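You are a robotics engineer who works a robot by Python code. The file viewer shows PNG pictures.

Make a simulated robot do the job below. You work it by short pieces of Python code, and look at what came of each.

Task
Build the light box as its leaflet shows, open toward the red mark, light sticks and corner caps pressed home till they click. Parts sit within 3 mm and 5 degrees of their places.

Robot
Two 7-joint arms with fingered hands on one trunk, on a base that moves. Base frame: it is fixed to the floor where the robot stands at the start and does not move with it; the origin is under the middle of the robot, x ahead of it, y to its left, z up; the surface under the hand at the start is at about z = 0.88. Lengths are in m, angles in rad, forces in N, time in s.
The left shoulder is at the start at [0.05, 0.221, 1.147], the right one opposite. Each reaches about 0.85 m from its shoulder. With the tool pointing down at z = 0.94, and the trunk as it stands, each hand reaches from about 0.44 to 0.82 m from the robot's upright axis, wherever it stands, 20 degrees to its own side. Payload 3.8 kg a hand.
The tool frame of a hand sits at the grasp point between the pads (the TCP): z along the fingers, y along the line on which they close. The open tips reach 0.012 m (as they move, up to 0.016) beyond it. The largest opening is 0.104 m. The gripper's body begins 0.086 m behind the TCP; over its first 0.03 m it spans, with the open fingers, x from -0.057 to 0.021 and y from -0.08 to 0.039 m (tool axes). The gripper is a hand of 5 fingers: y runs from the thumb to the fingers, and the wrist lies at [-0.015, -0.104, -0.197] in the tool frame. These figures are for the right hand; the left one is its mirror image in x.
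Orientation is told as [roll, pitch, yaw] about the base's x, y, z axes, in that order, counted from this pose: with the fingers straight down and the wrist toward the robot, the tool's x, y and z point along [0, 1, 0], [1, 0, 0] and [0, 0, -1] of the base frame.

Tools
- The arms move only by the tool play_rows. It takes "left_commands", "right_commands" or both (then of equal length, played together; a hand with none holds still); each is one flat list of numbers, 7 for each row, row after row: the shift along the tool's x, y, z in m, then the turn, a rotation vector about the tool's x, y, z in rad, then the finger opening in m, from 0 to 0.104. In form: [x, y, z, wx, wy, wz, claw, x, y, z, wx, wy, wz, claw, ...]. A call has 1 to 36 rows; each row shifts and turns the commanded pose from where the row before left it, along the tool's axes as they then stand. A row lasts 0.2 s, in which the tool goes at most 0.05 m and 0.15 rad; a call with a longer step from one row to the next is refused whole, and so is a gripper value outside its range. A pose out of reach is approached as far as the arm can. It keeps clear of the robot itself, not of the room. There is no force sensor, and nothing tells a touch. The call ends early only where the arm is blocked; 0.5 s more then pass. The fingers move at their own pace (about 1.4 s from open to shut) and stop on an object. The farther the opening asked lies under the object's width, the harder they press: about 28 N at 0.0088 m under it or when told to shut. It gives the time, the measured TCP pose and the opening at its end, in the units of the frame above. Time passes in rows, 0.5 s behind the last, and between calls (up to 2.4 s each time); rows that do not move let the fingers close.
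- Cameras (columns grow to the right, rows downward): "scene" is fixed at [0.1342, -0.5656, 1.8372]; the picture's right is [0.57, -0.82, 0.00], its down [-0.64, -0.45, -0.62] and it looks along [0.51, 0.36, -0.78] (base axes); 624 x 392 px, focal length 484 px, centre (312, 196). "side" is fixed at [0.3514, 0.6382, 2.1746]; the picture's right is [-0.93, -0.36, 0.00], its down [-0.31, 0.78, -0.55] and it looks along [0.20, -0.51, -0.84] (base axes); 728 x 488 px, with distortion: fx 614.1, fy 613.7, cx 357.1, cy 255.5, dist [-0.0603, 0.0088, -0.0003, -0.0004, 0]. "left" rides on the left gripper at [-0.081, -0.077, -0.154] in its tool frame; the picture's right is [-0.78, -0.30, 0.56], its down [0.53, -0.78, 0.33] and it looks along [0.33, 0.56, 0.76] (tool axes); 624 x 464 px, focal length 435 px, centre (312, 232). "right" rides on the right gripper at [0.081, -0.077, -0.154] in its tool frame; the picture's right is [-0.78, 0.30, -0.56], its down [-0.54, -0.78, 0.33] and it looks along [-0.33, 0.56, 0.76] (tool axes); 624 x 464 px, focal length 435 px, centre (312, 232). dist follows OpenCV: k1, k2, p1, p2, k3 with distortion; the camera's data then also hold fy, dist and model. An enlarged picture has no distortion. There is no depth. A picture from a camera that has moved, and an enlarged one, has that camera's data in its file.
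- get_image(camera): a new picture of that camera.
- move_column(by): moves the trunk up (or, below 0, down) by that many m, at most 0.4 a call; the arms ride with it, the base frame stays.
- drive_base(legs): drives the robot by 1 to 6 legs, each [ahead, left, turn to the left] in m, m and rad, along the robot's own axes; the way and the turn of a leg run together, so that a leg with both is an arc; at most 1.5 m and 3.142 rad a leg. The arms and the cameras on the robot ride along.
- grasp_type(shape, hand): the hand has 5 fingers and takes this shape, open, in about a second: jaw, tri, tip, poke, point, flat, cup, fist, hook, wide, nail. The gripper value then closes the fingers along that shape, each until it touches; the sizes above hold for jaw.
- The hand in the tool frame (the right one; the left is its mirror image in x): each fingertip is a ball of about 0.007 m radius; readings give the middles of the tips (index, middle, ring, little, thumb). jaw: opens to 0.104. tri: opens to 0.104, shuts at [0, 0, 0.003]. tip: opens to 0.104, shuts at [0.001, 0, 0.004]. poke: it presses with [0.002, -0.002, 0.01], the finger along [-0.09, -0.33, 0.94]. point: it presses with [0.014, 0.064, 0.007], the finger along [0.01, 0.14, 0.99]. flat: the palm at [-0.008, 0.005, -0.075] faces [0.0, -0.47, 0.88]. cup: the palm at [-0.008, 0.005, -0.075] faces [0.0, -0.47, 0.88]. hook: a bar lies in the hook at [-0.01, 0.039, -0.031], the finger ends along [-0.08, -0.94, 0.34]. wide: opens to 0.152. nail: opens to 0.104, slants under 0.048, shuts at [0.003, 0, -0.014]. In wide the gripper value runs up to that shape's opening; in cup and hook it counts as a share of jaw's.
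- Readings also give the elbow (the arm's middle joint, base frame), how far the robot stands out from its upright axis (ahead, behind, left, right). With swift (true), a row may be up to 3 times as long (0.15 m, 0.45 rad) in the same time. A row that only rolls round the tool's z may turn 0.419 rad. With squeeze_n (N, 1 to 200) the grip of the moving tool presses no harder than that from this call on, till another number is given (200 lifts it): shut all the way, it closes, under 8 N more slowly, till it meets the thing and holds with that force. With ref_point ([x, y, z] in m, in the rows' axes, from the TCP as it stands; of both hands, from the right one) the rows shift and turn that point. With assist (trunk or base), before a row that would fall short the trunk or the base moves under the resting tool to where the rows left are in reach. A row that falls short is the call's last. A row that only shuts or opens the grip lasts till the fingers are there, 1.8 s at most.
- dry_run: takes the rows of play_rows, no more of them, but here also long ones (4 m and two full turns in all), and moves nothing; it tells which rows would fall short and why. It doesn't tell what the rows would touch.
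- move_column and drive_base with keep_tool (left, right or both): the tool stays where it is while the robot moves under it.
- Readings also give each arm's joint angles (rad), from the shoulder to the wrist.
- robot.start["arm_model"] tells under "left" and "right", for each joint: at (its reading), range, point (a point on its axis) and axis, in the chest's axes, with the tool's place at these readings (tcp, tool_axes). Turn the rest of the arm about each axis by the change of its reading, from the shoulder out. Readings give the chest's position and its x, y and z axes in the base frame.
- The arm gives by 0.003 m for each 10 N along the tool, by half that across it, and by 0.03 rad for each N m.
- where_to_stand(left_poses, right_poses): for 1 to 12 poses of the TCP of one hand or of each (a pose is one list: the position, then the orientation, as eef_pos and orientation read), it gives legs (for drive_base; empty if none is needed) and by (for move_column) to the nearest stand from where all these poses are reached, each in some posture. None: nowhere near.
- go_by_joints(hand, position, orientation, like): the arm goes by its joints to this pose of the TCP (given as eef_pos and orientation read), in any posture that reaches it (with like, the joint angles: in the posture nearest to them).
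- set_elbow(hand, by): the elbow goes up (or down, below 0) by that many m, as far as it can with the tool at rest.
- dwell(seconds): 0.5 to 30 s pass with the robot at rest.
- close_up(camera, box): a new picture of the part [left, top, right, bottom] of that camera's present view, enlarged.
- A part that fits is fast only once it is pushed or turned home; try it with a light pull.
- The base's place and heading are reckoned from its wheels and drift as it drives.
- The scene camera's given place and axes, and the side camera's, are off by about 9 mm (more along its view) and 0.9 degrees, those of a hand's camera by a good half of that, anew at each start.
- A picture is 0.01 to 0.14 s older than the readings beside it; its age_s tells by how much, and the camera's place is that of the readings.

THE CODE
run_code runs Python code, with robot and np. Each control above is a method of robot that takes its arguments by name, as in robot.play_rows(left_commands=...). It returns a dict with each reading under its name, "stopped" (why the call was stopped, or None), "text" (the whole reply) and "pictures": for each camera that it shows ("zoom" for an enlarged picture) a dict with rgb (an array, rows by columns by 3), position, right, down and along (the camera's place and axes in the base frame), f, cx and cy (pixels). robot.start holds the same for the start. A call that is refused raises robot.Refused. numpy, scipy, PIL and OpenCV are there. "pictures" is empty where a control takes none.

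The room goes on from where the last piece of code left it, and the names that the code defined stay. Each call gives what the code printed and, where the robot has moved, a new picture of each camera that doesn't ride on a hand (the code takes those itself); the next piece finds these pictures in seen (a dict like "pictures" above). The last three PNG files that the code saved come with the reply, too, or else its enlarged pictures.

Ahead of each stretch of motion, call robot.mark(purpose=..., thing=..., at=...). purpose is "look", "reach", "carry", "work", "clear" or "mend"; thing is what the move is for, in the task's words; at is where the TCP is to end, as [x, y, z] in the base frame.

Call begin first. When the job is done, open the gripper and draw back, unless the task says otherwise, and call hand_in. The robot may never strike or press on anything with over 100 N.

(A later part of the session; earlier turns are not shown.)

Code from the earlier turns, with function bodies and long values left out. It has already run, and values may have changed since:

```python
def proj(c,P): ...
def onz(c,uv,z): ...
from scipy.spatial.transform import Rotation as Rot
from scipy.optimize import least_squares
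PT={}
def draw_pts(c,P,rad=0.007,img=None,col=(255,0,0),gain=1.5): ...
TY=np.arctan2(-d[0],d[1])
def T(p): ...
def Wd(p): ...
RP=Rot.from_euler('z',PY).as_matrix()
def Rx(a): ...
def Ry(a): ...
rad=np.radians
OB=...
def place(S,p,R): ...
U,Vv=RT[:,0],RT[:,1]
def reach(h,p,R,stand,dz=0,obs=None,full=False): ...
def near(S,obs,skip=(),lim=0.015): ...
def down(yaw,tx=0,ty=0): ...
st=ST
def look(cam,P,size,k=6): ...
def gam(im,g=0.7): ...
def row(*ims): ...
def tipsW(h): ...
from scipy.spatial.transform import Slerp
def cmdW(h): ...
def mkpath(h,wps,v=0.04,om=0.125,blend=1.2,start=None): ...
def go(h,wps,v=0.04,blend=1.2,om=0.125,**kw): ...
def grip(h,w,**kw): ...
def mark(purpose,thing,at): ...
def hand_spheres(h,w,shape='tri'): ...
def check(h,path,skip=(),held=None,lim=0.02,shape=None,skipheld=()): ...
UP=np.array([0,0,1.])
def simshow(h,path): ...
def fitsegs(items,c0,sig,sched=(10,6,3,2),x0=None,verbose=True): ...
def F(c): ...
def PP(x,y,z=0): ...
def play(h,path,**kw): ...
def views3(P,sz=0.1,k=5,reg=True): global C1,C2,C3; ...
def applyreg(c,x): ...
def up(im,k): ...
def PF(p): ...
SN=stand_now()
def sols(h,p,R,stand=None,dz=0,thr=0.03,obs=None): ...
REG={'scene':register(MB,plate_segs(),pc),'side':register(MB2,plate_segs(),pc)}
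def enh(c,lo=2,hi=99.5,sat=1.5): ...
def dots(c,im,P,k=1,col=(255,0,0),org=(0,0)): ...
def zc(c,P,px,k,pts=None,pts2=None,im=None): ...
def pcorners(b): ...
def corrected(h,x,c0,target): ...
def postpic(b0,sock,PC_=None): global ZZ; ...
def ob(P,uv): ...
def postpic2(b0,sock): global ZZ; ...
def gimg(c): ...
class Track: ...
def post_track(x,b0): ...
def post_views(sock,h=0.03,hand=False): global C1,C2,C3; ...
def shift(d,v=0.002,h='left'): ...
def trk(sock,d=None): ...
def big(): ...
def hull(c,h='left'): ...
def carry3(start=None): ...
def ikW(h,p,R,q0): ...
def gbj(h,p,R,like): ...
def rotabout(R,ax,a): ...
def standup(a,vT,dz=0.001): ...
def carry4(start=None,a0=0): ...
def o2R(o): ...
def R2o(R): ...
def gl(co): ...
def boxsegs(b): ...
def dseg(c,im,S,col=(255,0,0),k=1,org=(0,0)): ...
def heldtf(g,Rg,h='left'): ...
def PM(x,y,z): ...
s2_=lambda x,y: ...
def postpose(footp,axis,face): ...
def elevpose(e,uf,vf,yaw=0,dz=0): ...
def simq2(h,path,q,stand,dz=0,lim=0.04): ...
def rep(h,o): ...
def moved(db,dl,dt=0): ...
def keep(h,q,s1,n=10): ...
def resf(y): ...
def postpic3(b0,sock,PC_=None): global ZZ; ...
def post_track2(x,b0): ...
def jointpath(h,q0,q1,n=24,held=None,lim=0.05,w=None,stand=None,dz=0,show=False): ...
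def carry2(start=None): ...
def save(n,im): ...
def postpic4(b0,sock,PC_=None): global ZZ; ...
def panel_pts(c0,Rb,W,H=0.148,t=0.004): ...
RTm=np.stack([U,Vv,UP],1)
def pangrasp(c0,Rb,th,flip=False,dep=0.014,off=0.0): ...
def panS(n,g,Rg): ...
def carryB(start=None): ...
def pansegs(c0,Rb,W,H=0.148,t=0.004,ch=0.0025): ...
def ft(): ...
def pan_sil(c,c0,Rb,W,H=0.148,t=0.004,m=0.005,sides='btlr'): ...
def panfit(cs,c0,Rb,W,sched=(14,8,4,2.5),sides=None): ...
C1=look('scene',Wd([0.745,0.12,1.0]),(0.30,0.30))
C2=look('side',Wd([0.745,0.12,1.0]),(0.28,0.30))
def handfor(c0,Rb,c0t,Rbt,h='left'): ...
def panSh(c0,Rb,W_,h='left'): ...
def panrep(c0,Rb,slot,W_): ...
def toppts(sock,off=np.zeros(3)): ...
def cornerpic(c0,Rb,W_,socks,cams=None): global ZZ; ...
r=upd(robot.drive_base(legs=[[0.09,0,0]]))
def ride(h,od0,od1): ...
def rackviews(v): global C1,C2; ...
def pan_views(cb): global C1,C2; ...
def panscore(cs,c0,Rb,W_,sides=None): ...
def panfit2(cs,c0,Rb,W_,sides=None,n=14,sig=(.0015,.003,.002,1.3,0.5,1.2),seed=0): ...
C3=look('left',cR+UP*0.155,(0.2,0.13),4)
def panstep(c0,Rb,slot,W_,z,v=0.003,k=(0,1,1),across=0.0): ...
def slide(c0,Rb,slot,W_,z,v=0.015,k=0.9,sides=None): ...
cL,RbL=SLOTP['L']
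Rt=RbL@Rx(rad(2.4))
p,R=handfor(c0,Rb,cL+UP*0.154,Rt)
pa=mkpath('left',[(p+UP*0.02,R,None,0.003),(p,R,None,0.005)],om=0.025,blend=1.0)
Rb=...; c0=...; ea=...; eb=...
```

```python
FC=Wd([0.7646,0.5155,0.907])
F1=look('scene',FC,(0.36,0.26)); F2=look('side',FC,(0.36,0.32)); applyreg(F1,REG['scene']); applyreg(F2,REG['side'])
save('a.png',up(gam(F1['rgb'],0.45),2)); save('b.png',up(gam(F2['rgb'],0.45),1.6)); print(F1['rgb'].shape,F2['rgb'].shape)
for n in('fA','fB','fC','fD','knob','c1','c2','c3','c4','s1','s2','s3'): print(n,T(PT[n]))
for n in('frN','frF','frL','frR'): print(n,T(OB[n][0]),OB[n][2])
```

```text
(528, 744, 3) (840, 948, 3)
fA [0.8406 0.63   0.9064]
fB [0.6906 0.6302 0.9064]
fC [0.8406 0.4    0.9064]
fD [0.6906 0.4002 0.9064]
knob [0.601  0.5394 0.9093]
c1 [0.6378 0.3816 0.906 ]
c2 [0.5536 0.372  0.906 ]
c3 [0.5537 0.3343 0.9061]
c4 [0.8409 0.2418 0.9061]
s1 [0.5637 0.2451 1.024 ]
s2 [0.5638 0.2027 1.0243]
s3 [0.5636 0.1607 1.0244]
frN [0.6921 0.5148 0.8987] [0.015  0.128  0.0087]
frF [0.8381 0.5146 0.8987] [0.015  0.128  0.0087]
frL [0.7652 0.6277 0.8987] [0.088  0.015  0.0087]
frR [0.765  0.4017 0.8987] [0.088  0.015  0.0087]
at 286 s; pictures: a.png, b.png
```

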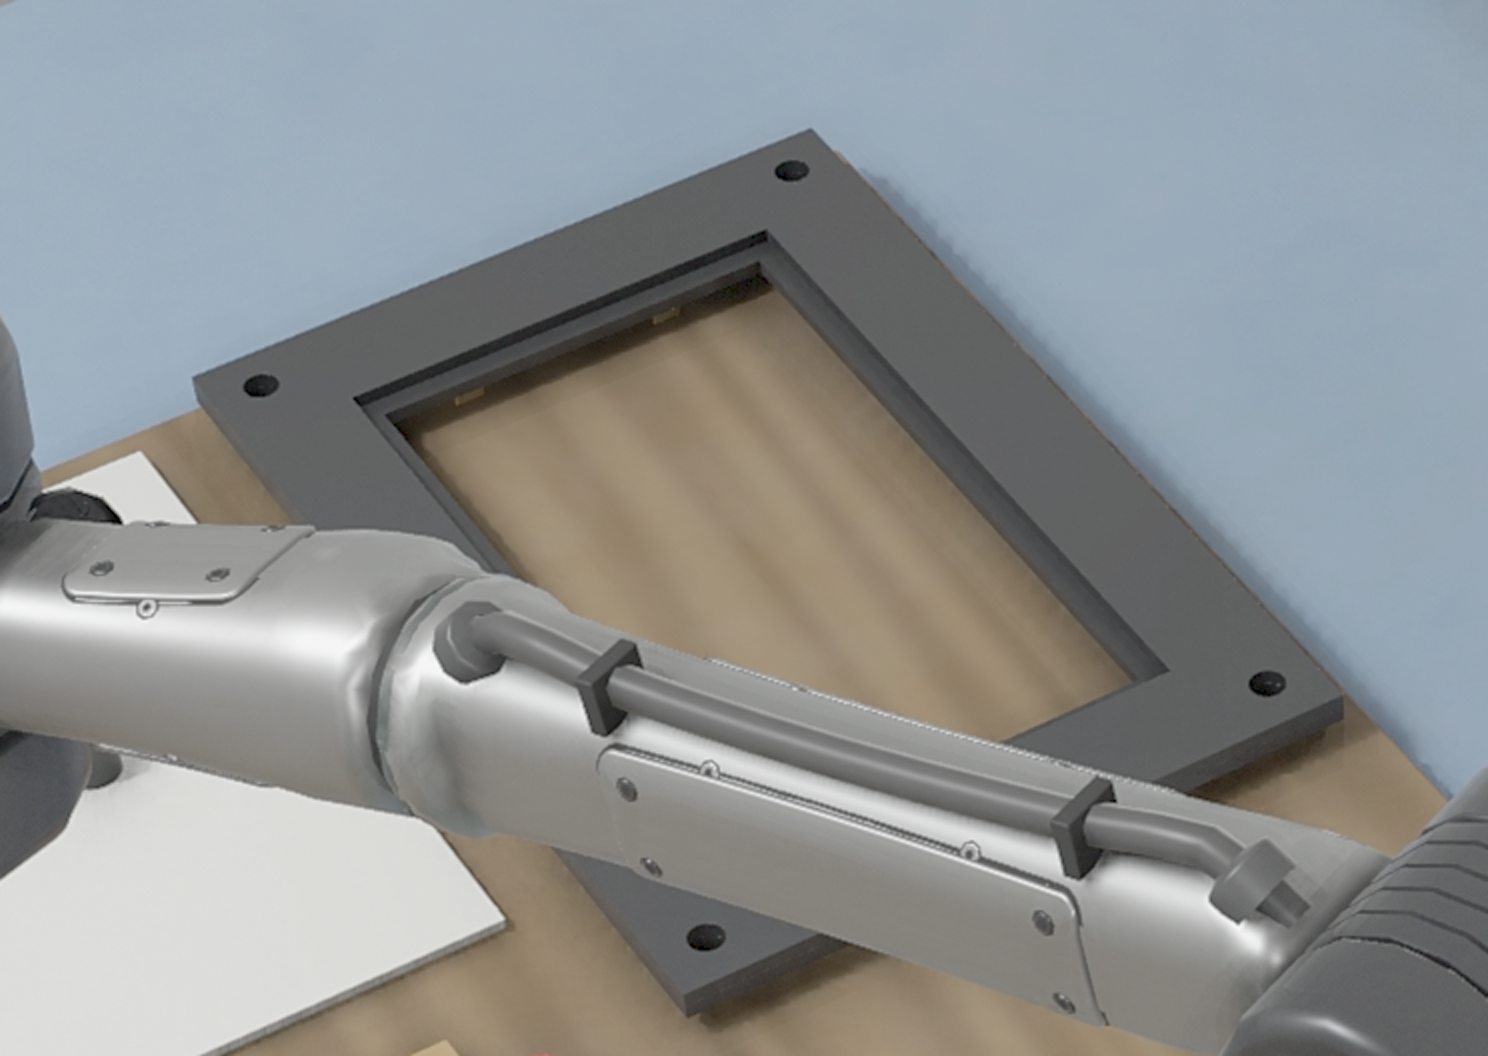

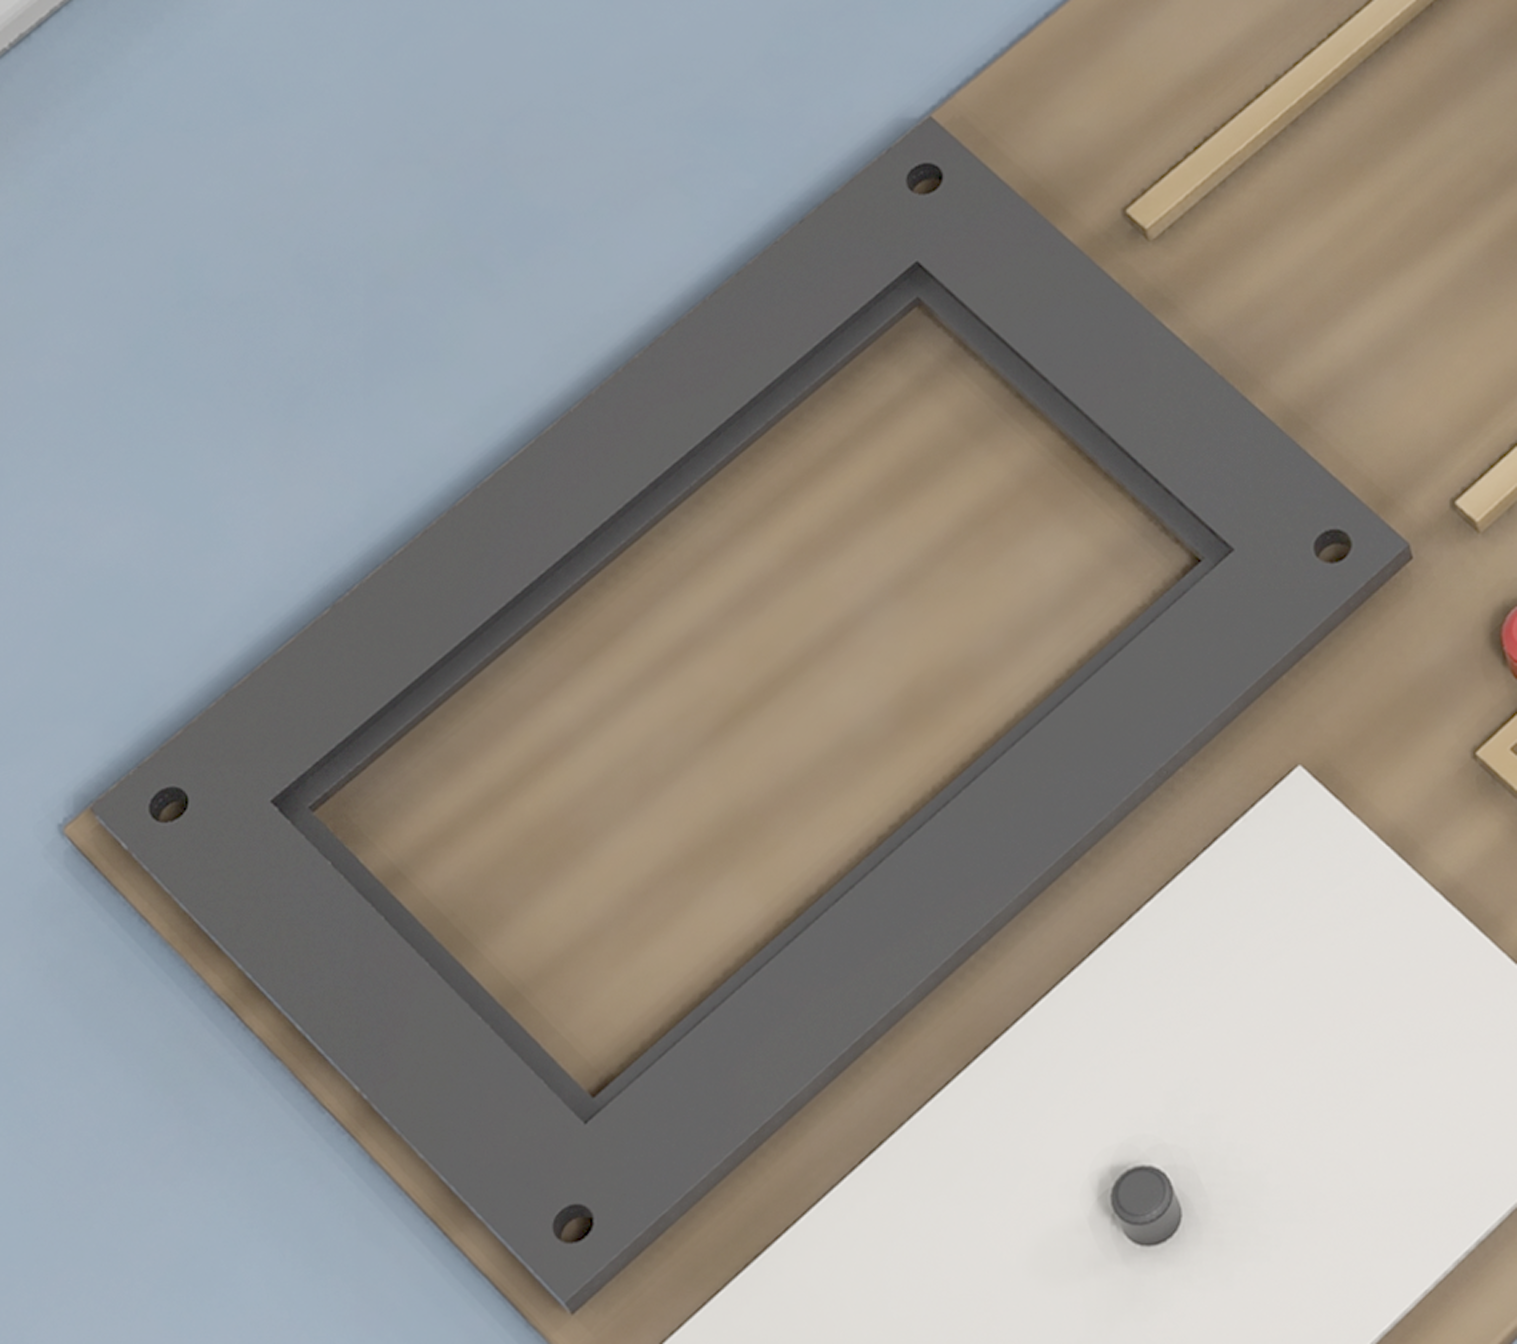

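```python
a1=lambda x,y:(np.array([x,y])+0.5)/2-0.5; a2=lambda x,y:(np.array([x,y])+0.5)/1.6-0.5
def tri2(u1_,u2_,c1=None,c2=None):
    f1,f2=F(c1 or F1),F(c2 or F2); so=least_squares(lambda p:np.r_[proj(f1,p)[0]-u1_,proj(f2,p)[0]-u2_],onz(f1,u1_,0.95),x_scale=0.001); return so.x,np.abs(so.fun).max()
for n,p1_,p2_ in(('outer FL',(811,129),(90,811)),('outer NL',(193,377),(568,1300)),('outer NR',(686,995),(1408,541)),('outer FR',(1342,697),(931,117)),('NR bottom',(692,1016),(1412,556)),('in FL',(766,230),(271,801)),('in NL',(354,398),(586,1122)),('in FR',(1168,671),(917,262)),('ledge FL',(760,262),(311,809)),('ledge FR',(1138,680),(918,296)),('ledge NL',(385,415),(593,1097)),('hole FL',(792,171),(168,804)),('hole NR',(706,937),(1332,546))):
    P_,r_=tri2(a1(*p1_),a2(*p2_)); print(n,T(P_),round(r_,2))
for z in(0.8985,0.8975): print(z,proj(F(F1),Wd([0.8185,0.608,z]))[0]*2)
print('hole dia',np.linalg.norm(onz(F(F2),a2(149,804),0.9064)-onz(F(F2),a2(188,804),0.9064)))
print('lid corners',T(onz(F(F2),a2(1300,765),0.8955)),T(tri2(a1(503,919),a2(1300,765))[0]))
```

```text
outer FL [0.8531 0.6419 0.9053] 0.32
outer NL [0.6774 0.6408 0.9067] 0.49
outer NR [0.6782 0.3862 0.9058] 0.17
outer FR [0.8529 0.3861 0.9054] 0.18
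NR bottom [0.6784 0.3863 0.8984] 0.64
in FL [0.8235 0.6119 0.9061] 0.01
in NL [0.7074 0.6118 0.9063] 0.24
in FR [0.8232 0.4158 0.9062] 0.07
ledge FL [0.8178 0.6064 0.9017] 0.73
ledge FR [0.8178 0.421  0.9022] 0.19
ledge NL [0.7128 0.6066 0.9022] 0.1
hole FL [0.8404 0.6286 0.9063] 0.03
hole NR [0.6905 0.3995 0.9061] 0.05
0.8985 [758.8277 268.7635]
0.8975 [759.253  271.9158]
hole dia 0.009092102656800456
lid corners [0.6586 0.4409 0.8955] [0.6586 0.4409 0.8953]
at 286 s; pictures: none, as the robot has not moved
```

```python
OB['pL']=(cL+UP*0.074,RbL,np.array([0.069,0.002,0.074]))
FC=Wd([0.7654,0.5139,0.906]); FR_=RTm.copy()
OB['lid']=(Wd([0.6005,0.539,0.8935]),RTm,np.array([0.058,0.098,0.002])); OB['knob']=(Wd([0.601,0.5394,0.902]),RTm,np.array([0.006,0.006,0.0075]))
for n,c_,hs in(('frN',[0.6953,0.5139,0.902],[0.0175,0.1277,0.004]),('frF',[0.8355,0.5139,0.902],[0.0175,0.1277,0.004])): OB[n]=(Wd(c_),RTm,np.array(hs))
RF_=down(TY); gF=Wd([0.6953,0.5139,0.8997+0.0035]); print(RF_@RTm if False else (RTm.T@RF_).round(2))
for w in(0.04,0.043,0.046): print(w,near(place(hand_spheres('left',w,'tri'),gF,RF_),OB,lim=0.02))
p,R=cmdW('left'); Rm=Slerp([0,1],Rot.from_matrix([R,RF_]))
pa=mkpath('left',[(p+UP*0.075,R,None,0.03),(Wd([0.69,0.15,1.12]),Rm(0.35).as_matrix(),0.03),(Wd([0.695,0.48,1.03]),Rm(0.95).as_matrix(),0.044),(gF+UP*0.06,RF_,None),(gF+UP*0.02,RF_,None,0.025)],v=0.042,om=0.14,start=(p,R,0.022))
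check('left',pa,lim=0.03); o=simq2('left',pa+[(gF,RF_,0.04)],st['left_joint angles'],SN); rep('left',o)
M=RP@RTm.T; ppF=PP(0,0,0.158)+M@(gF-FC); RRF=M@RF_; Rm=Slerp([0,1],Rot.from_matrix([RF_,RRF]))
pb=mkpath('left',[(gF+UP*0.03,RF_,None,0.012),(Wd([0.70,0.42,1.09]),RF_,None),(Wd([0.68,0.15,1.135]),Rm(0.5).as_matrix(),None),(ppF+UP*0.055,RRF,None),(ppF,RRF,None,0.02)],v=0.036,start=(gF,RF_,0.028))
o2=simq2('left',pb,o[-1][0],SN); rep('left',o2); print(len(pb))
```

```text
[[ 0.  1.  0.]
 [ 1.  0.  0.]
 [ 0.  0. -1.]]
0.04 {'tray': 0.9, 'frN': 2.0, 'lid': 2.4, 'table': 7.4}
0.043 {'tray': 0.9, 'lid': 1.1, 'frN': 3.5, 'table': 7.4}
0.046 {'lid': -0.1, 'tray': 0.9, 'frN': 5.0, 'table': 7.4}
23 rows; near: {'pL': (7.1, 0), 'PLF': (14.8, 0), 'frN': (10.5, 22), 'lid': (17.8, 22), 'tray': (20.9, 22), 'table': (27.4, 22)}
err 0.0001 {} end [ 1.19  1.78 -1.86  1.17  2.54 -0.42 -0.83] marg [1.78 0.48 0.7  0.44 0.32 0.78 2.18] maxstep 0.15 elbow [0.34 0.4  1.28]
err 0.1266 {} end [-1.15  2.57  1.22  1.8   1.24 -1.58  2.1 ] marg [0.   0.   0.71 0.21 0.33 0.35 0.91] maxstep 0.2 elbow [0.54 0.16 1.36]
31
at 286 s; pictures: none, as the robot has not moved
```

```python
for i,a_ in enumerate(o2[::2]): print(2*i,a_[0].round(2),round(a_[1],4),a_[3].round(2))
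print('grasp'); sols('left',gF,RF_); print('place'); sols('left',ppF,RRF)
```

```text
0 [ 1.18  1.78 -1.86  1.17  2.54 -0.42 -0.82] 0.0 [0.34 0.4  1.28]
2 [ 1.14  1.82 -1.77  1.21  2.44 -0.45 -0.74] 0.0 [0.33 0.4  1.28]
4 [ 1.01  1.93 -1.55  1.38  2.22 -0.48 -0.49] 0.0001 [0.31 0.41 1.31]
6 [ 0.89  2.05 -1.32  1.57  2.06 -0.54 -0.24] 0.0 [0.29 0.4  1.35]
8 [ 0.81  2.15 -1.14  1.72  1.97 -0.61 -0.03] 0.0 [0.28 0.39 1.38]
10 [ 0.65  2.24 -0.98  1.94  1.8  -0.56  0.34] 0.0 [0.28 0.38 1.41]
12 [ 0.51  2.31 -0.79  2.11  1.62 -0.57  0.73] 0.0 [0.29 0.36 1.44]
14 [ 0.39  2.32 -0.55  2.23  1.49 -0.68  1.07] 0.0 [0.31 0.34 1.45]
16 [ 0.22  2.29 -0.25  2.29  1.43 -0.83  1.34] 0.0 [0.34 0.33 1.46]
18 [-0.06  2.34  0.09  2.3   1.42 -0.95  1.6 ] 0.0 [0.39 0.3  1.47]
20 [-0.29  2.5   0.36  2.24  1.49 -0.99  1.8 ] 0.0001 [0.42 0.24 1.49]
22 [-0.54  2.57  0.66  2.13  1.51 -1.16  1.92] 0.005 [0.47 0.2  1.47]
24 [-0.88  2.57  1.02  1.96  1.42 -1.43  1.99] 0.0293 [0.52 0.17 1.42]
26 [-1.15  2.57  1.32  1.79  1.28 -1.66  2.01] 0.099 [0.54 0.16 1.36]
28 [-1.15  2.57  1.26  1.8   1.25 -1.61  2.07] 0.1208 [0.54 0.16 1.36]
30 [-1.15  2.57  1.22  1.8   1.24 -1.58  2.1 ] 0.1266 [0.54 0.16 1.36]
grasp
   0 0.81 [-0.34  0.87  0.88  1.17  1.15 -1.06 -0.56] [0.31 0.36 1.1 ]
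   0 0.21 [ 2.49  1.17  2.35  1.17 -2.11 -0.53 -1.8 ] [0.44 0.35 1.33]
   0 0.47 [ 1.54  0.7   2.09  1.17 -1.01 -1.15 -1.79] [0.53 0.24 1.24]
   0 0.37 [ 0.71  0.52  1.53  1.17 -0.05 -1.48 -1.24] [0.47 0.22 1.08]
   0 0.81 [-0.13  0.76  0.98  1.17  0.92 -1.2  -0.66] [0.33 0.33 1.07]
   1 0.42 [-0.34  0.87  0.88  1.17 -1.99  1.06  2.58] [0.31 0.36 1.1 ]
   1 0.22 [2.75 1.25 2.29 1.17 0.72 0.44 1.49] [0.41 0.37 1.33]
   1 0.33 [1.82 0.83 2.24 1.17 1.82 0.95 1.25] [0.52 0.27 1.29]
   1 0.26 [1.13 0.56 1.82 1.17 2.6  1.38 1.59] [0.52 0.21 1.16]
   1 0.52 [-0.13  0.76  0.98  1.17 -2.22  1.2   2.49] [0.33 0.33 1.07]
   2 0.16 [ 2.8   2.28 -2.27  1.17  1.15 -1.06 -0.56] [0.31 0.36 1.1 ]
   2 0.2 [ 2.31  2.02 -2.37  1.17  1.65 -0.74 -0.5 ] [0.3  0.4  1.18]
   2 0.46 [ 1.39  1.79 -2.    1.17  2.4  -0.45 -0.75] [0.33 0.4  1.27]
   2 0.6 [-0.53  1.93 -0.81  1.17 -2.26 -0.48 -1.74] [0.43 0.36 1.33]
   2 0.05 [-1.1   2.19 -0.82  1.17 -1.57 -0.79 -1.92] [0.49 0.3  1.32]
   3 0.16 [ 2.8   2.28 -2.27  1.17 -1.99  1.06  2.58] [0.31 0.36 1.1 ]
   3 0.21 [ 2.21  1.98 -2.36  1.17 -1.39  0.69  2.64] [0.3 0.4 1.2]
   3 0.8 [ 0.8   1.76 -1.59  1.17 -0.35  0.39  2.16] [0.35 0.4  1.29]
   3 0.5 [-0.65  1.97 -0.79  1.17  1.03  0.53  1.34] [0.44 0.35 1.33]
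place
   0 0.07 [ 1.41  0.35 -1.4   1.74  0.79 -1.93  1.84] [0.55 0.09 1.22]
   0 0.25 [ 1.68  0.36 -1.68  1.74  1.04 -1.75  1.98] [0.56 0.09 1.29]
   0 0.46 [ 1.94  0.3  -1.95  1.74  1.27 -1.55  2.07] [0.54 0.08 1.35]
   0 0.37 [ 2.17  0.18 -2.19  1.74  1.48 -1.32  2.12] [0.52 0.05 1.41]
   0 0.16 [ 2.36  0.01 -2.4   1.74  1.7  -1.1   2.11] [0.47 0.02 1.45]
   1 0.07 [ 1.41  0.35 -1.4   1.74 -2.36  1.93 -1.3 ] [0.55 0.09 1.22]
   1 0.25 [ 1.68  0.36 -1.68  1.74 -2.1   1.75 -1.16] [0.56 0.09 1.29]
   1 0.46 [ 1.94  0.3  -1.95  1.74 -1.87  1.55 -1.07] [0.54 0.08 1.35]
   1 0.37 [ 2.17  0.18 -2.19  1.74 -1.66  1.32 -1.02] [0.52 0.05 1.41]
   1 0.16 [ 2.36  0.01 -2.4   1.74 -1.44  1.1  -1.03] [0.47 0.02 1.45]
at 286 s; pictures: none, as the robot has not moved
```

```python
qF=o[-1][0]
def carryF(start,zz=0.055): return mkpath('left',[(gF+UP*0.025,RF_,None,0.012),(Wd([0.70,0.36,0.97]),RF_,None),(Wd([0.70,0.22,1.03]),Rm(0.2).as_matrix(),None),(Wd([0.68,0.10,1.11]),Rm(0.5).as_matrix(),None),(ppF+UP*0.04,RRF,None),(ppF+UP*0.026,RRF,None,0.01)],v=0.036,start=start)
pb=carryF((gF,RF_,0.028))
for q0 in (qF,ikW('left',gF,RF_,[1.7,1.85,-2.15,1.17,2.15,-0.52,-0.62])[0],ikW('left',gF,RF_,[-0.3,0.87,0.88,1.17,1.15,-1.06,-0.56])[0]):
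    o2=simq2('left',pb+[(ppF,RRF,0.028)],q0,SN); print(np.round(q0,2)); rep('left',o2)
    print(np.array([a_[0] for a_ in o2[::5]]).round(2))
for dz in(0,0.1): print(dz,[round(float(reach('left',ppF+UP*z,RRF,SN,dz,big())[0]),2) for z in(0,0.04)])
```

```text
[ 1.19  1.78 -1.86  1.17  2.54 -0.42 -0.83]
err 0.0206 {} end [ 1.36  0.34 -1.34  1.74  0.73 -1.97  1.8 ] marg [1.56 0.51 0.71 0.22 0.33 0.   1.2 ] maxstep 0.34 elbow [0.55 0.08 1.21]
[[ 1.18  1.78 -1.86  1.17  2.54 -0.42 -0.82]
 [ 0.76  1.95 -1.39  1.62  1.96 -0.3  -0.1 ]
 [ 0.5   2.03 -0.92  2.09  1.11 -0.57  1.04]
 [ 0.47  1.59 -0.34  2.29  1.04 -1.42  1.25]
 [ 1.02  0.74 -0.84  2.15  0.63 -2.01  1.42]
 [ 1.41  0.33 -1.29  1.74  0.77 -2.01  1.77]]
[ 1.7   1.85 -2.17  1.18  2.16 -0.51 -0.63]
err 0.0 {} end [ 1.5   0.36 -1.49  1.74  0.87 -1.88  1.89] marg [1.26 0.6  0.39 0.22 0.69 0.08 1.11] maxstep 0.22 elbow [0.56 0.09 1.24]
[[ 1.71  1.84 -2.18  1.17  2.17 -0.51 -0.63]
 [ 1.4   1.95 -1.79  1.62  1.62 -0.51  0.02]
 [ 1.38  1.91 -1.57  2.09  1.06 -0.85  0.82]
 [ 1.51  1.58 -1.36  2.29  1.03 -1.43  1.24]
 [ 1.53  0.92 -1.39  2.15  0.95 -1.81  1.68]
 [ 1.55  0.36 -1.45  1.74  0.92 -1.92  1.86]]
[-0.34  0.85  0.89  1.18  1.14 -1.07 -0.57]
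err 0.0223 {} end [ 1.36  0.34 -1.34  1.74  0.73 -1.97  1.8 ] marg [0.71 0.73 1.23 0.22 1.72 0.   1.2 ] maxstep 0.28 elbow [0.55 0.08 1.21]
[[-0.33  0.86  0.88  1.17  1.14 -1.07 -0.57]
 [-0.44  0.78  0.9   1.62  1.   -1.18 -0.21]
 [-0.37  0.82  0.68  2.09  0.77 -1.4   0.37]
 [ 0.2   1.16  0.08  2.29  0.81 -1.73  1.02]
 [ 1.01  0.73 -0.82  2.15  0.61 -2.01  1.41]
 [ 1.41  0.33 -1.29  1.74  0.77 -2.01  1.77]]
0 [0.53, 0.51]
0.1 [0.53, 0.5]
at 286 s; pictures: none, as the robot has not moved
```

```python
p1=mkpath('left',[(p+UP*0.085,R,0.022,0.03),(p+UP*0.10+Vv*0.08,Slerp([0,1],Rot.from_matrix([R,RF_]))(0.12).as_matrix(),0.042)],v=0.04,start=(p,R,0.022)); check('left',p1,lim=0.03); o=simq2('left',p1,st['left_joint angles'],SN); rep('left',o)
qg,_=ikW('left',gF,RF_,[1.95,1.9,-2.27,1.17,1.95,-0.6,-0.56]); qb=simq2('left',mkpath('left',[(gF+UP*0.08,RF_,None)],start=(gF,RF_,0.04)),qg,SN)[-1][0]; print(qg.round(2),qb.round(2))
P=jointpath('left',o[-1][0],qb,show=True,w=0.042); rep('left',simq2('left',pb+[(ppF,RRF,0.028)],qg,SN))
```

```text
8 rows; near: {'pL': (7.1, 0), 'PLF': (14.4, 0)}
err 0.0 {} end [ 1.07  1.3  -0.78  2.05  1.56 -1.21 -0.  ] marg [1.85 1.27 1.63 0.46 1.31 0.75 2.94] maxstep 0.12 elbow [0.46 0.34 1.24]
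[ 1.96  1.91 -2.28  1.18  1.96 -0.58 -0.55] [ 1.83  1.97 -1.94  1.3   1.77 -0.78 -0.4 ]
24 rows; near: {}
arm {}
[[0.67, -0.02, 1.14], [0.72, 0.05, 1.13], [0.76, 0.14, 1.11], [0.78, 0.24, 1.09], [0.77, 0.34, 1.07], [0.74, 0.45, 1.02]]
err 0.0 {} end [ 1.68  0.36 -1.67  1.74  1.04 -1.76  1.98] marg [1.01 0.57 0.27 0.22 0.9  0.21 1.02] maxstep 0.19 elbow [0.56 0.09 1.29]
at 286 s; pictures: none, as the robot has not moved
```

```python
mark('clear','second white side panel',p+UP*0.085); grip('left',0.022); 
mark('reach','top frame',gF); play('left',p1)
ok=False
try: gbj('left',gF+UP*0.08,RF_,qb); ok=True
except robot.Refused as ex: print(ex)
if ok:
    pa=mkpath('left',[(gF+UP*0.018,RF_,None,0.025)],blend=0.9); simshow('left',pa); play('left',pa)
def frame_segs(c,Rf,full=True):
    P_=lambda x,y,z:c+Rf@np.array([x,y,z]); S=[]
    for a_,b_,z in((.0877,.1277,0),(.058,.098,0))+(((.0525,.0925,-.004),(.0877,.1277,-.008),(.0525,.0925,-.008)) if full else ()):
        Q=[P_(a_,b_,z),P_(a_,-b_,z),P_(-a_,-b_,z),P_(-a_,b_,z)]; S+=[(Q[i],Q[(i+1)%4]) for i in range(4)]
    for sx in(1,-1):
        for sy in(1,-1):
            Q=[P_(sx*.075+.00455*np.cos(t),sy*.115+.00455*np.sin(t),0) for t in np.linspace(0,2*np.pi,13)]; S+=list(zip(Q[:-1],Q[1:]))
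    return S
if ok:
    views3(gF+UP*0.01,0.13,4); L=[]
    for c in(C1,C2,C3):
        im=gam(c['rgb'],0.5).copy(); dseg(c,im,frame_segs(FC,FR_)); draw_pts(c,tipsW('left')[[0,1,4]],img=im,col=(0,0,255)); L.append(up(im,1.5) if c is not C3 else im)
    save('a.png',row(*L)); print([T(t) for t in tipsW('left')[[0,1,4]]])
```

```text
t 287.4 cmdT [ 0.6749 -0.0979  1.0422] meas-cmd [-1.5 -0.3  2.7] [-0.04  0.4  -0.33] w 0.0208 q [ 0.98  1.06 -0.93  1.97  1.35 -1.09 -0.06] elbowT [0.48 0.3  1.19]
t 289.5 cmdT [ 0.6749 -0.0179  1.1422] meas-cmd [0.  0.8 4.3] [-0.1   0.11 -0.4 ] w 0.0394 q [ 1.07  1.31 -0.77  2.06  1.57 -1.21 -0.01] elbowT [0.44 0.35 1.24]
[]
t 292.4 cmdT [0.6953 0.5139 0.9832] meas-cmd [-0.1 -1.1 -0.2] [ 0.12 -0.15 -0.19] w 0.04 q [ 1.75  1.97 -1.89  1.31  1.82 -0.76 -0.41] elbowT [0.27 0.42 1.25]
sim: err 0.0 arm near {} end q [ 1.82  1.91 -2.15  1.22  1.97 -0.6  -0.53] margins [1.14 0.6  0.42 1.18 0.9  1.25 2.47] elbow end [0.309 0.407 1.236]
t 293.7 cmdT [0.6953 0.5139 0.9212] meas-cmd [-1.6 -0.8  1.4] [ 0.04 -0.08 -0.18] w 0.04 q [ 1.81  1.92 -2.13  1.23  1.96 -0.6  -0.53] elbowT [0.29 0.41 1.24]
[array([0.7236, 0.5041, 0.9167]), array([0.7224, 0.523 , 0.9177]), array([0.666 , 0.5137, 0.9187])]
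at 294 s; pictures: scene, side, a.png
```

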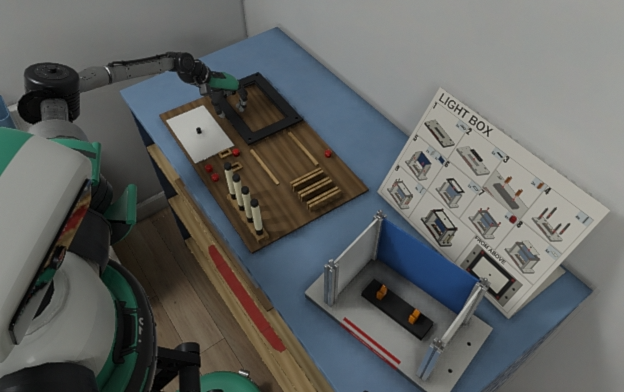

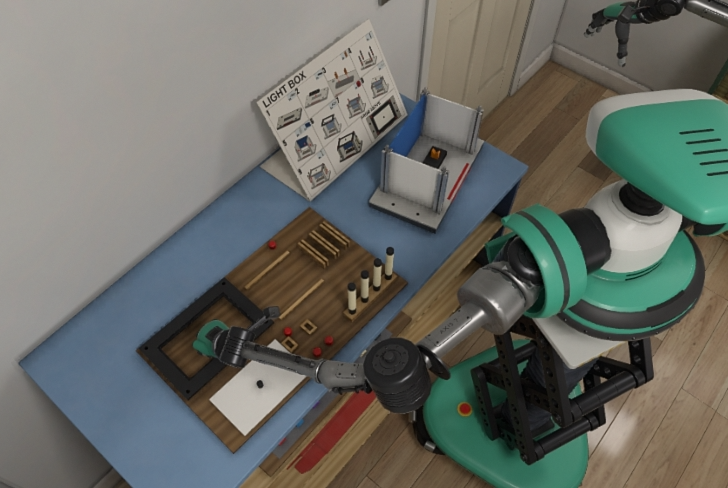

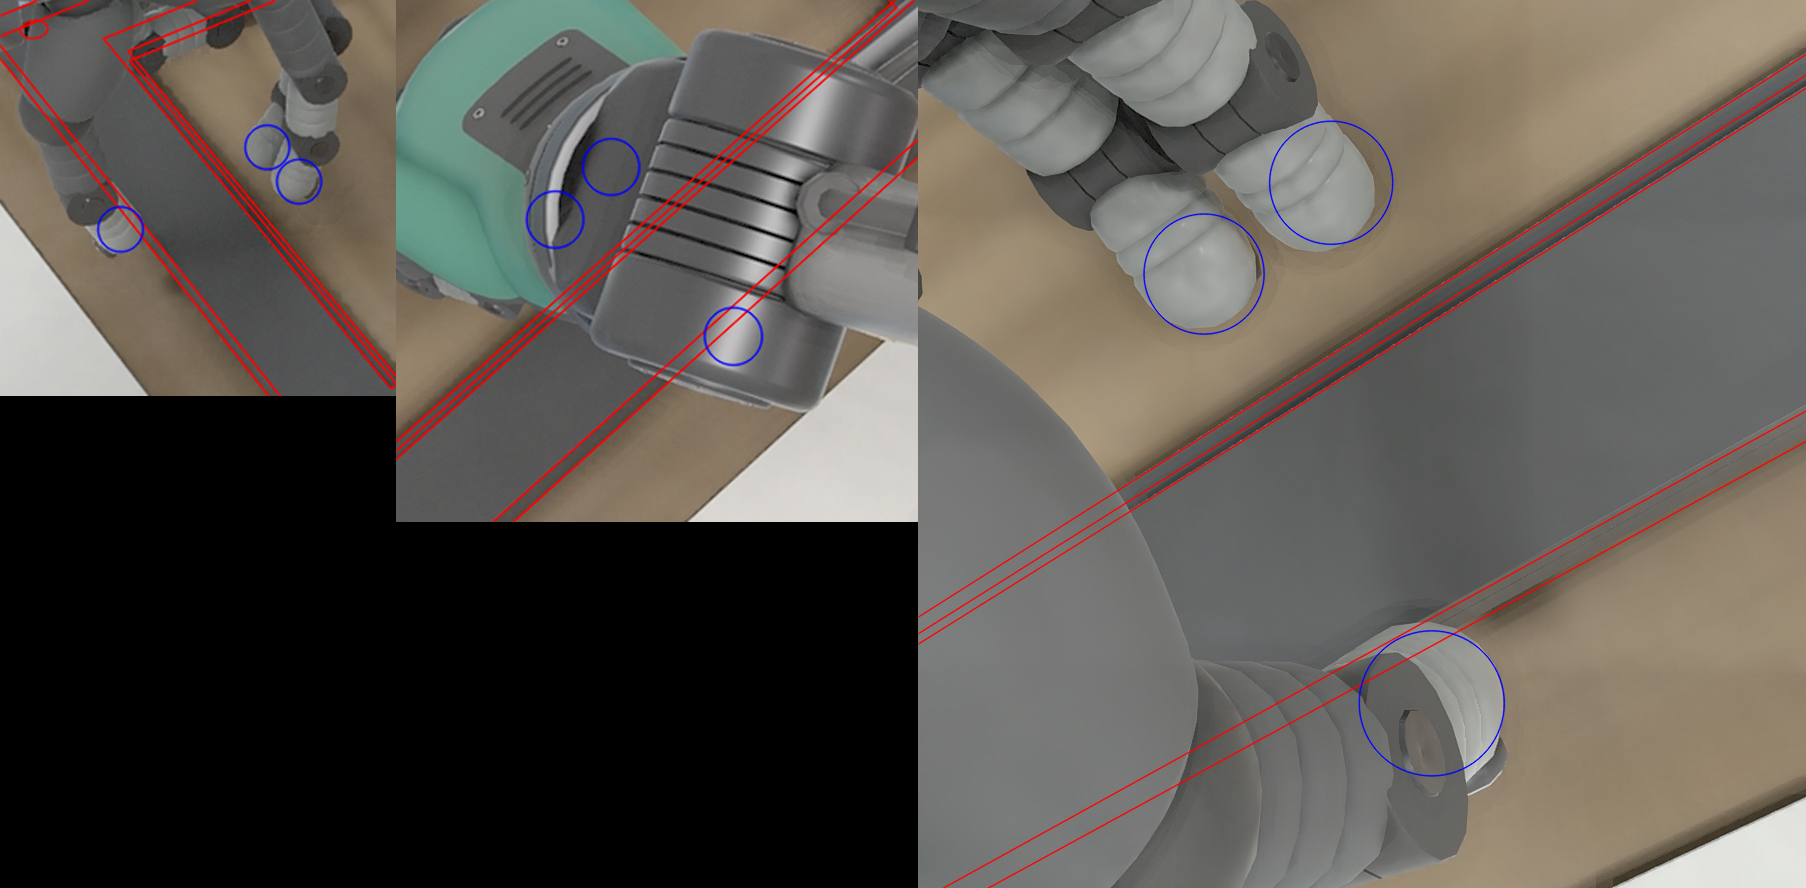

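```python
G1=look('scene',Wd([0.62,0.46,0.9]),(0.36,0.36)); G2=look('side',Wd([0.62,0.47,0.9]),(0.38,0.34)); applyreg(G1,REG['scene']); applyreg(G2,REG['side']); L=[]
for c in(G1,G2):
    im=gam(c['rgb'],0.6).copy(); dseg(c,im,boxsegs(OB['lid'])); dseg(c,im,frame_segs(FC,FR_,False),(0,255,0))
    for n in('c1','c2','c3','knob'): draw_pts(c,PT[n],rad=0.009,img=im,col=(0,0,255))
    L.append(up(im,1.2) if c is G1 else im)
save('a.png',row(*L)); print(r['text'][:200])
```

```text
scaled
time_s: 249.0
left_eef_pos: [0.7415, -0.1077, 1.1077]
left_orientation: [0.002, -0.005, -1.921]
left_grip_width: 0.0173
left_shape: tri
left_fingertips: [[-0.0086, 0.016, 0.004], [0.0094, 0.0163, 0.00
at 294 s; pictures: a.png
```

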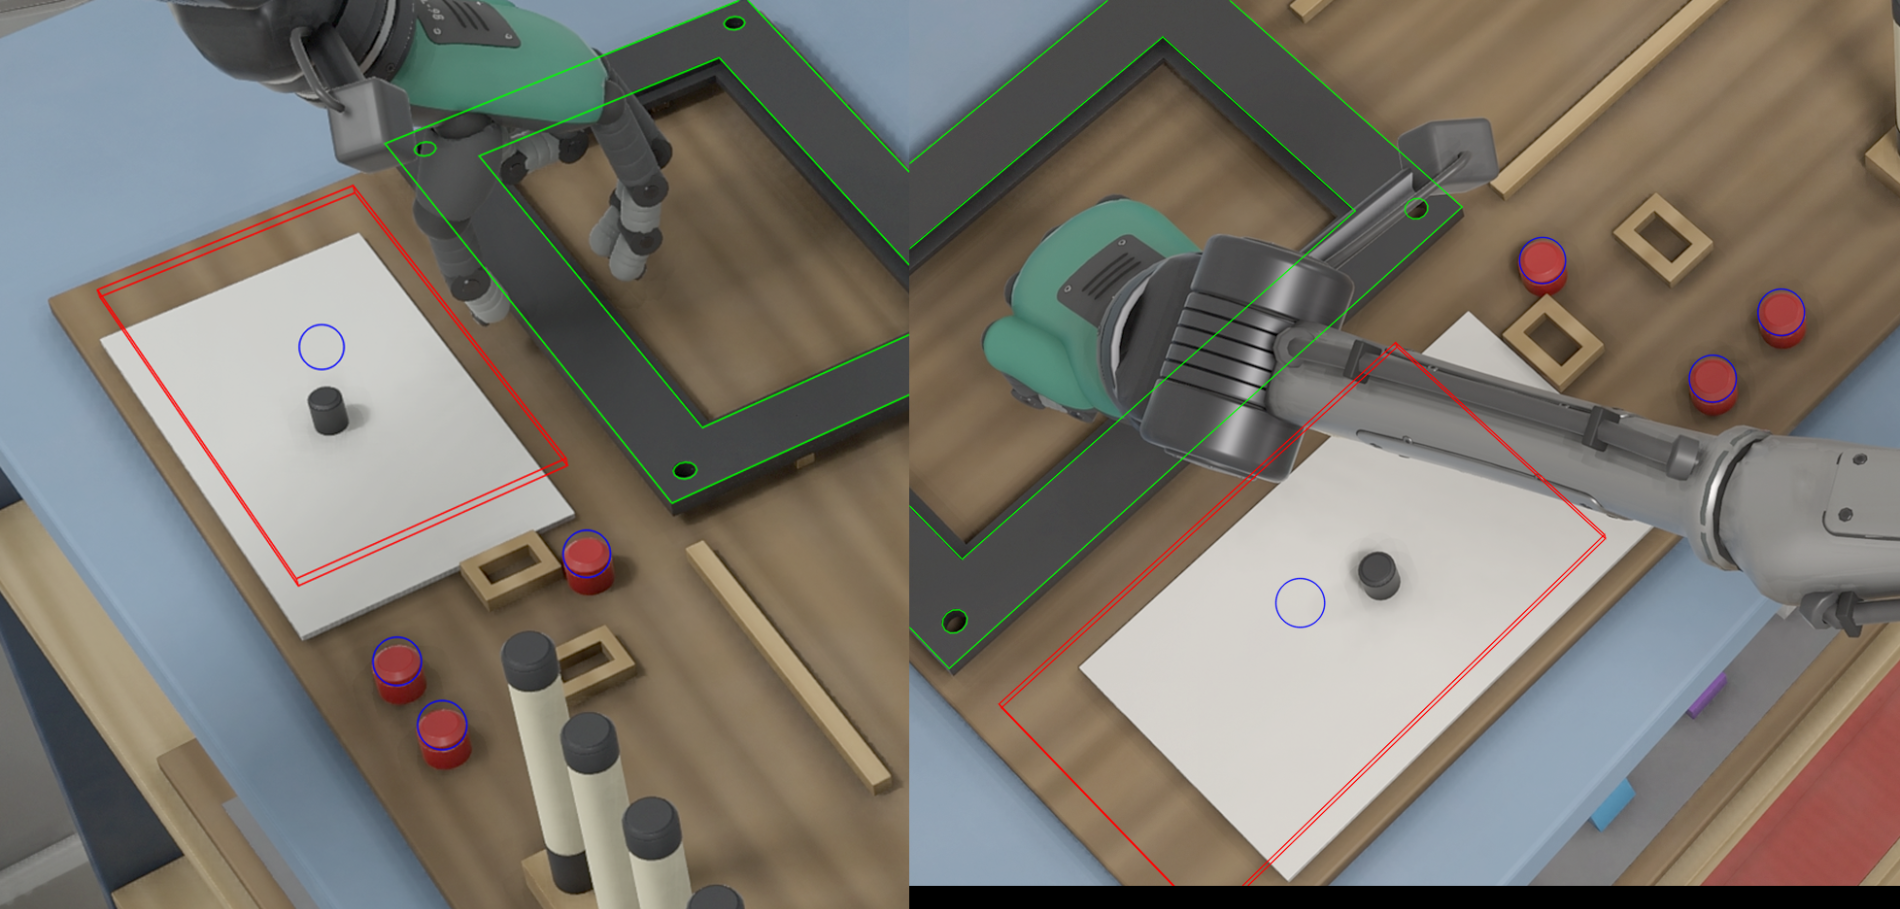

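```python
OB['lid']=(Wd([0.592,0.511,0.8935]),RTm,np.array([0.06,0.1,0.002])); OB['knob']=(Wd([0.592,0.511,0.902]),RTm,np.array([0.007,0.007,0.0075]))
go('left',[(gF+U*0.0005-UP*0.0003,None,None,0.009)],blend=0.7)
views3(gF,0.11,4); L=[]
for c in(C1,C3):
    im=gam(c['rgb'],0.5).copy(); dseg(c,im,frame_segs(FC,FR_)); draw_pts(c,tipsW('left')[[0,1,4]],img=im,col=(0,0,255)); L.append(up(im,3.5) if c is not C3 else im)
save('a.png',row(*L)); print([T(t) for t in tipsW('left')[[0,1,4]]])
```

```text
t 294.8 cmdT [0.6958 0.5139 0.9029] meas-cmd [-0.6 -0.6  0.7] [ 0.06 -0.12 -0.16] w 0.04 q [ 1.85  1.88 -2.23  1.19  2.04 -0.55 -0.58] elbowT [0.3  0.41 1.23]
[array([0.7244, 0.5043, 0.8982]), array([0.7231, 0.5231, 0.8993]), array([0.6668, 0.5138, 0.9002])]
at 295 s; pictures: scene, side, a.png
```

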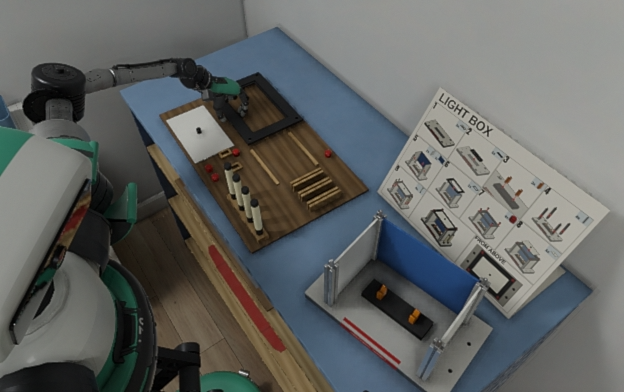

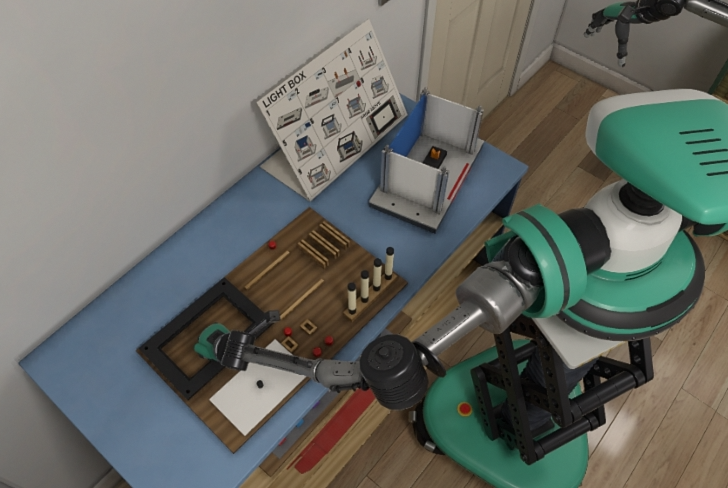

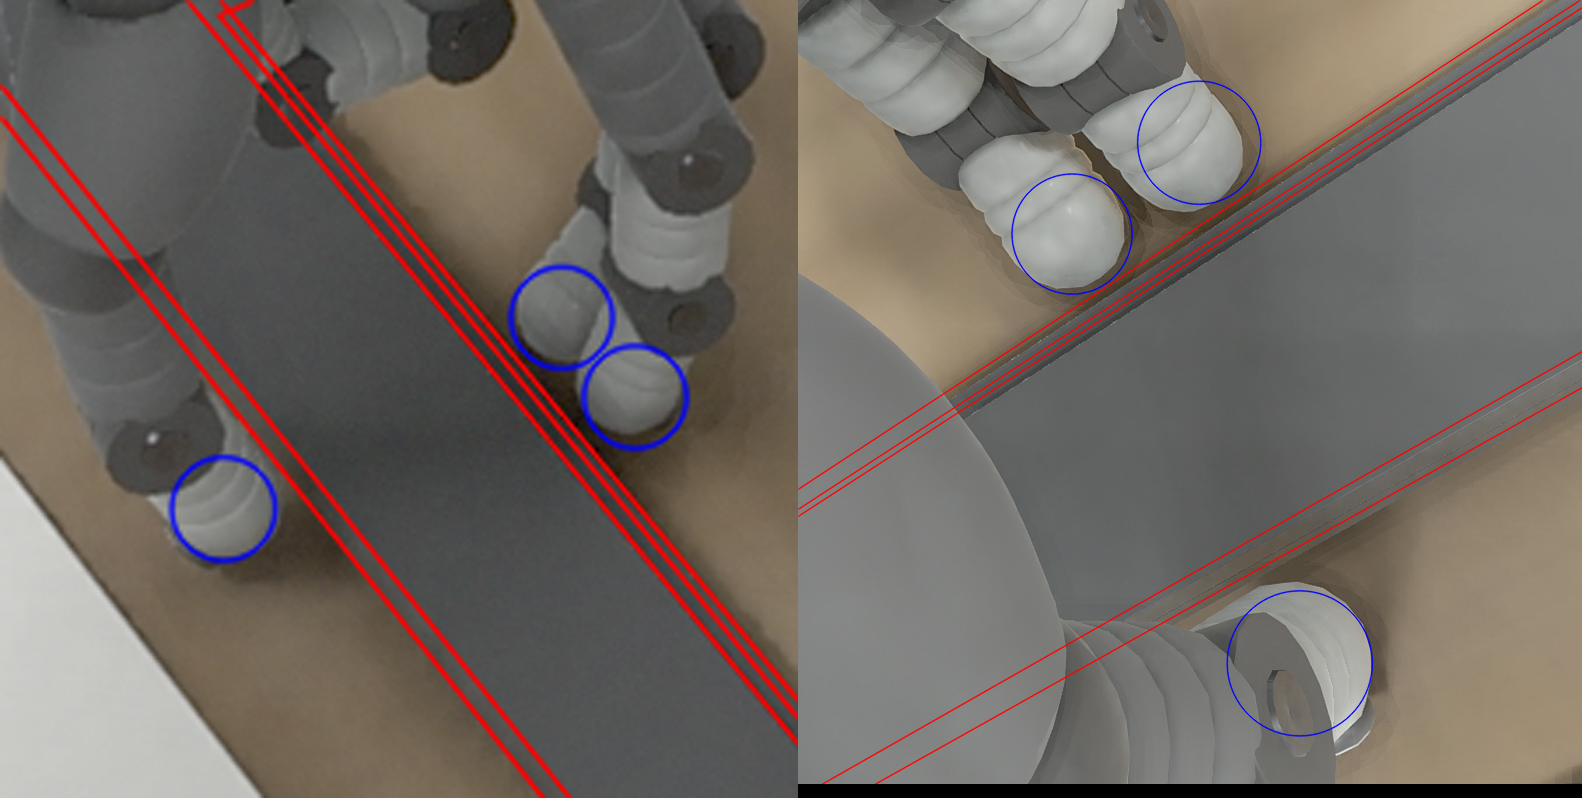

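```python
grip('left',0.028,squeeze_n=200); ft(); gFc=cmdW('left')[0]
mark('carry','top frame',ppF); go('left',[(gFc+UP*0.012,None,None,0.005)],blend=0.8); ft()
def frame_fit_segs(c,cF,Rf):
    P_=lambda x,y,z:cF+Rf@np.array([x,y,z]); S=[]; cam=(F(c)['position']-cF)@Rf
    a_,b_=.0877,.1277
    for sx in(1,-1):
        z=-.008 if cam[0]*sx>a_ else 0; S.append((P_(sx*a_,-b_+.004,z),P_(sx*a_,b_-.004,z)))
        z=-.008 if cam[1]*sx>b_ else 0; S.append((P_(-a_+.004,sx*b_,z),P_(a_-.004,sx*b_,z)))
    a_,b_=.0525,.0925
    for sx in(1,-1):
        if cam[0]*sx<a_: S.append((P_(sx*a_,-b_+.004,-.008),P_(sx*a_,b_-.004,-.008)))
        if cam[1]*sx<b_: S.append((P_(-a_+.004,sx*b_,-.008),P_(a_-.004,sx*b_,-.008)))
    return S
def frame_fit(cs,cF,Rf,sched=(14,8,4,2.5)):
    for it in range(2):
        x=fitsegs([(c,frame_fit_segs(c,cF,Rf)) for c in cs],cF,[.01,.01,.01,.1,.1,.1],sched if it==0 else sched[-2:],verbose=it==1); cF=cF+x[:3]; Rf=Rot.from_rotvec(x[3:]).as_matrix()@Rf
    return cF,Rf
C1=look('scene',FC,(0.36,0.26)); C2=look('side',FC,(0.36,0.32)); applyreg(C1,REG['scene']); applyreg(C2,REG['side'])
cF,Rf=frame_fit([C1,C2],FC+UP*0.009,FR_@Ry(rad(2))); print(T(cF),np.degrees(Rot.from_matrix(RTm.T@Rf).as_rotvec()))
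save('a.png',row(*[dseg(c,gam(c['rgb'],0.5).copy(),frame_segs(cF,Rf)) for c in(C1,C2)]))
```

```text
t 295.9 cmdT [0.6958 0.5139 0.9029] meas-cmd [-0.8 -0.6  0.5] [ 0.07 -0.11 -0.16] w 0.0299 q [ 1.85  1.88 -2.23  1.19  2.04 -0.55 -0.58] elbowT [0.3  0.41 1.23]
295.9 0.0299 [[-8.5, 21.9, 4.2], [9.1, 21.4, 4.1], [0.1, -24.0, 2.2]] yaw 1.6
t 297.4 cmdT [0.6958 0.5139 0.9149] meas-cmd [-0.4 -0.3  0.7] [ 0.09 -0.15 -0.2 ] w 0.0286 q [ 1.82  1.9  -2.17  1.21  2.   -0.58 -0.55] elbowT [0.29 0.41 1.24]
297.4 0.0286 [[-8.5, 21.9, 4.2], [9.1, 21.4, 4.1], [0.1, -24.0, 2.2]] yaw 1.6
fit [ 0.04 -0.03 -0.02] [ 0.01 -0.01 -0.01] sd [0.13 0.1  0.23 0.11 0.11 0.08] [(136, 0.64), (226, 0.7)]
[0.7643 0.5151 0.9157] [0.4483 3.1337 0.1291]
at 297 s; pictures: scene, side, a.png
```

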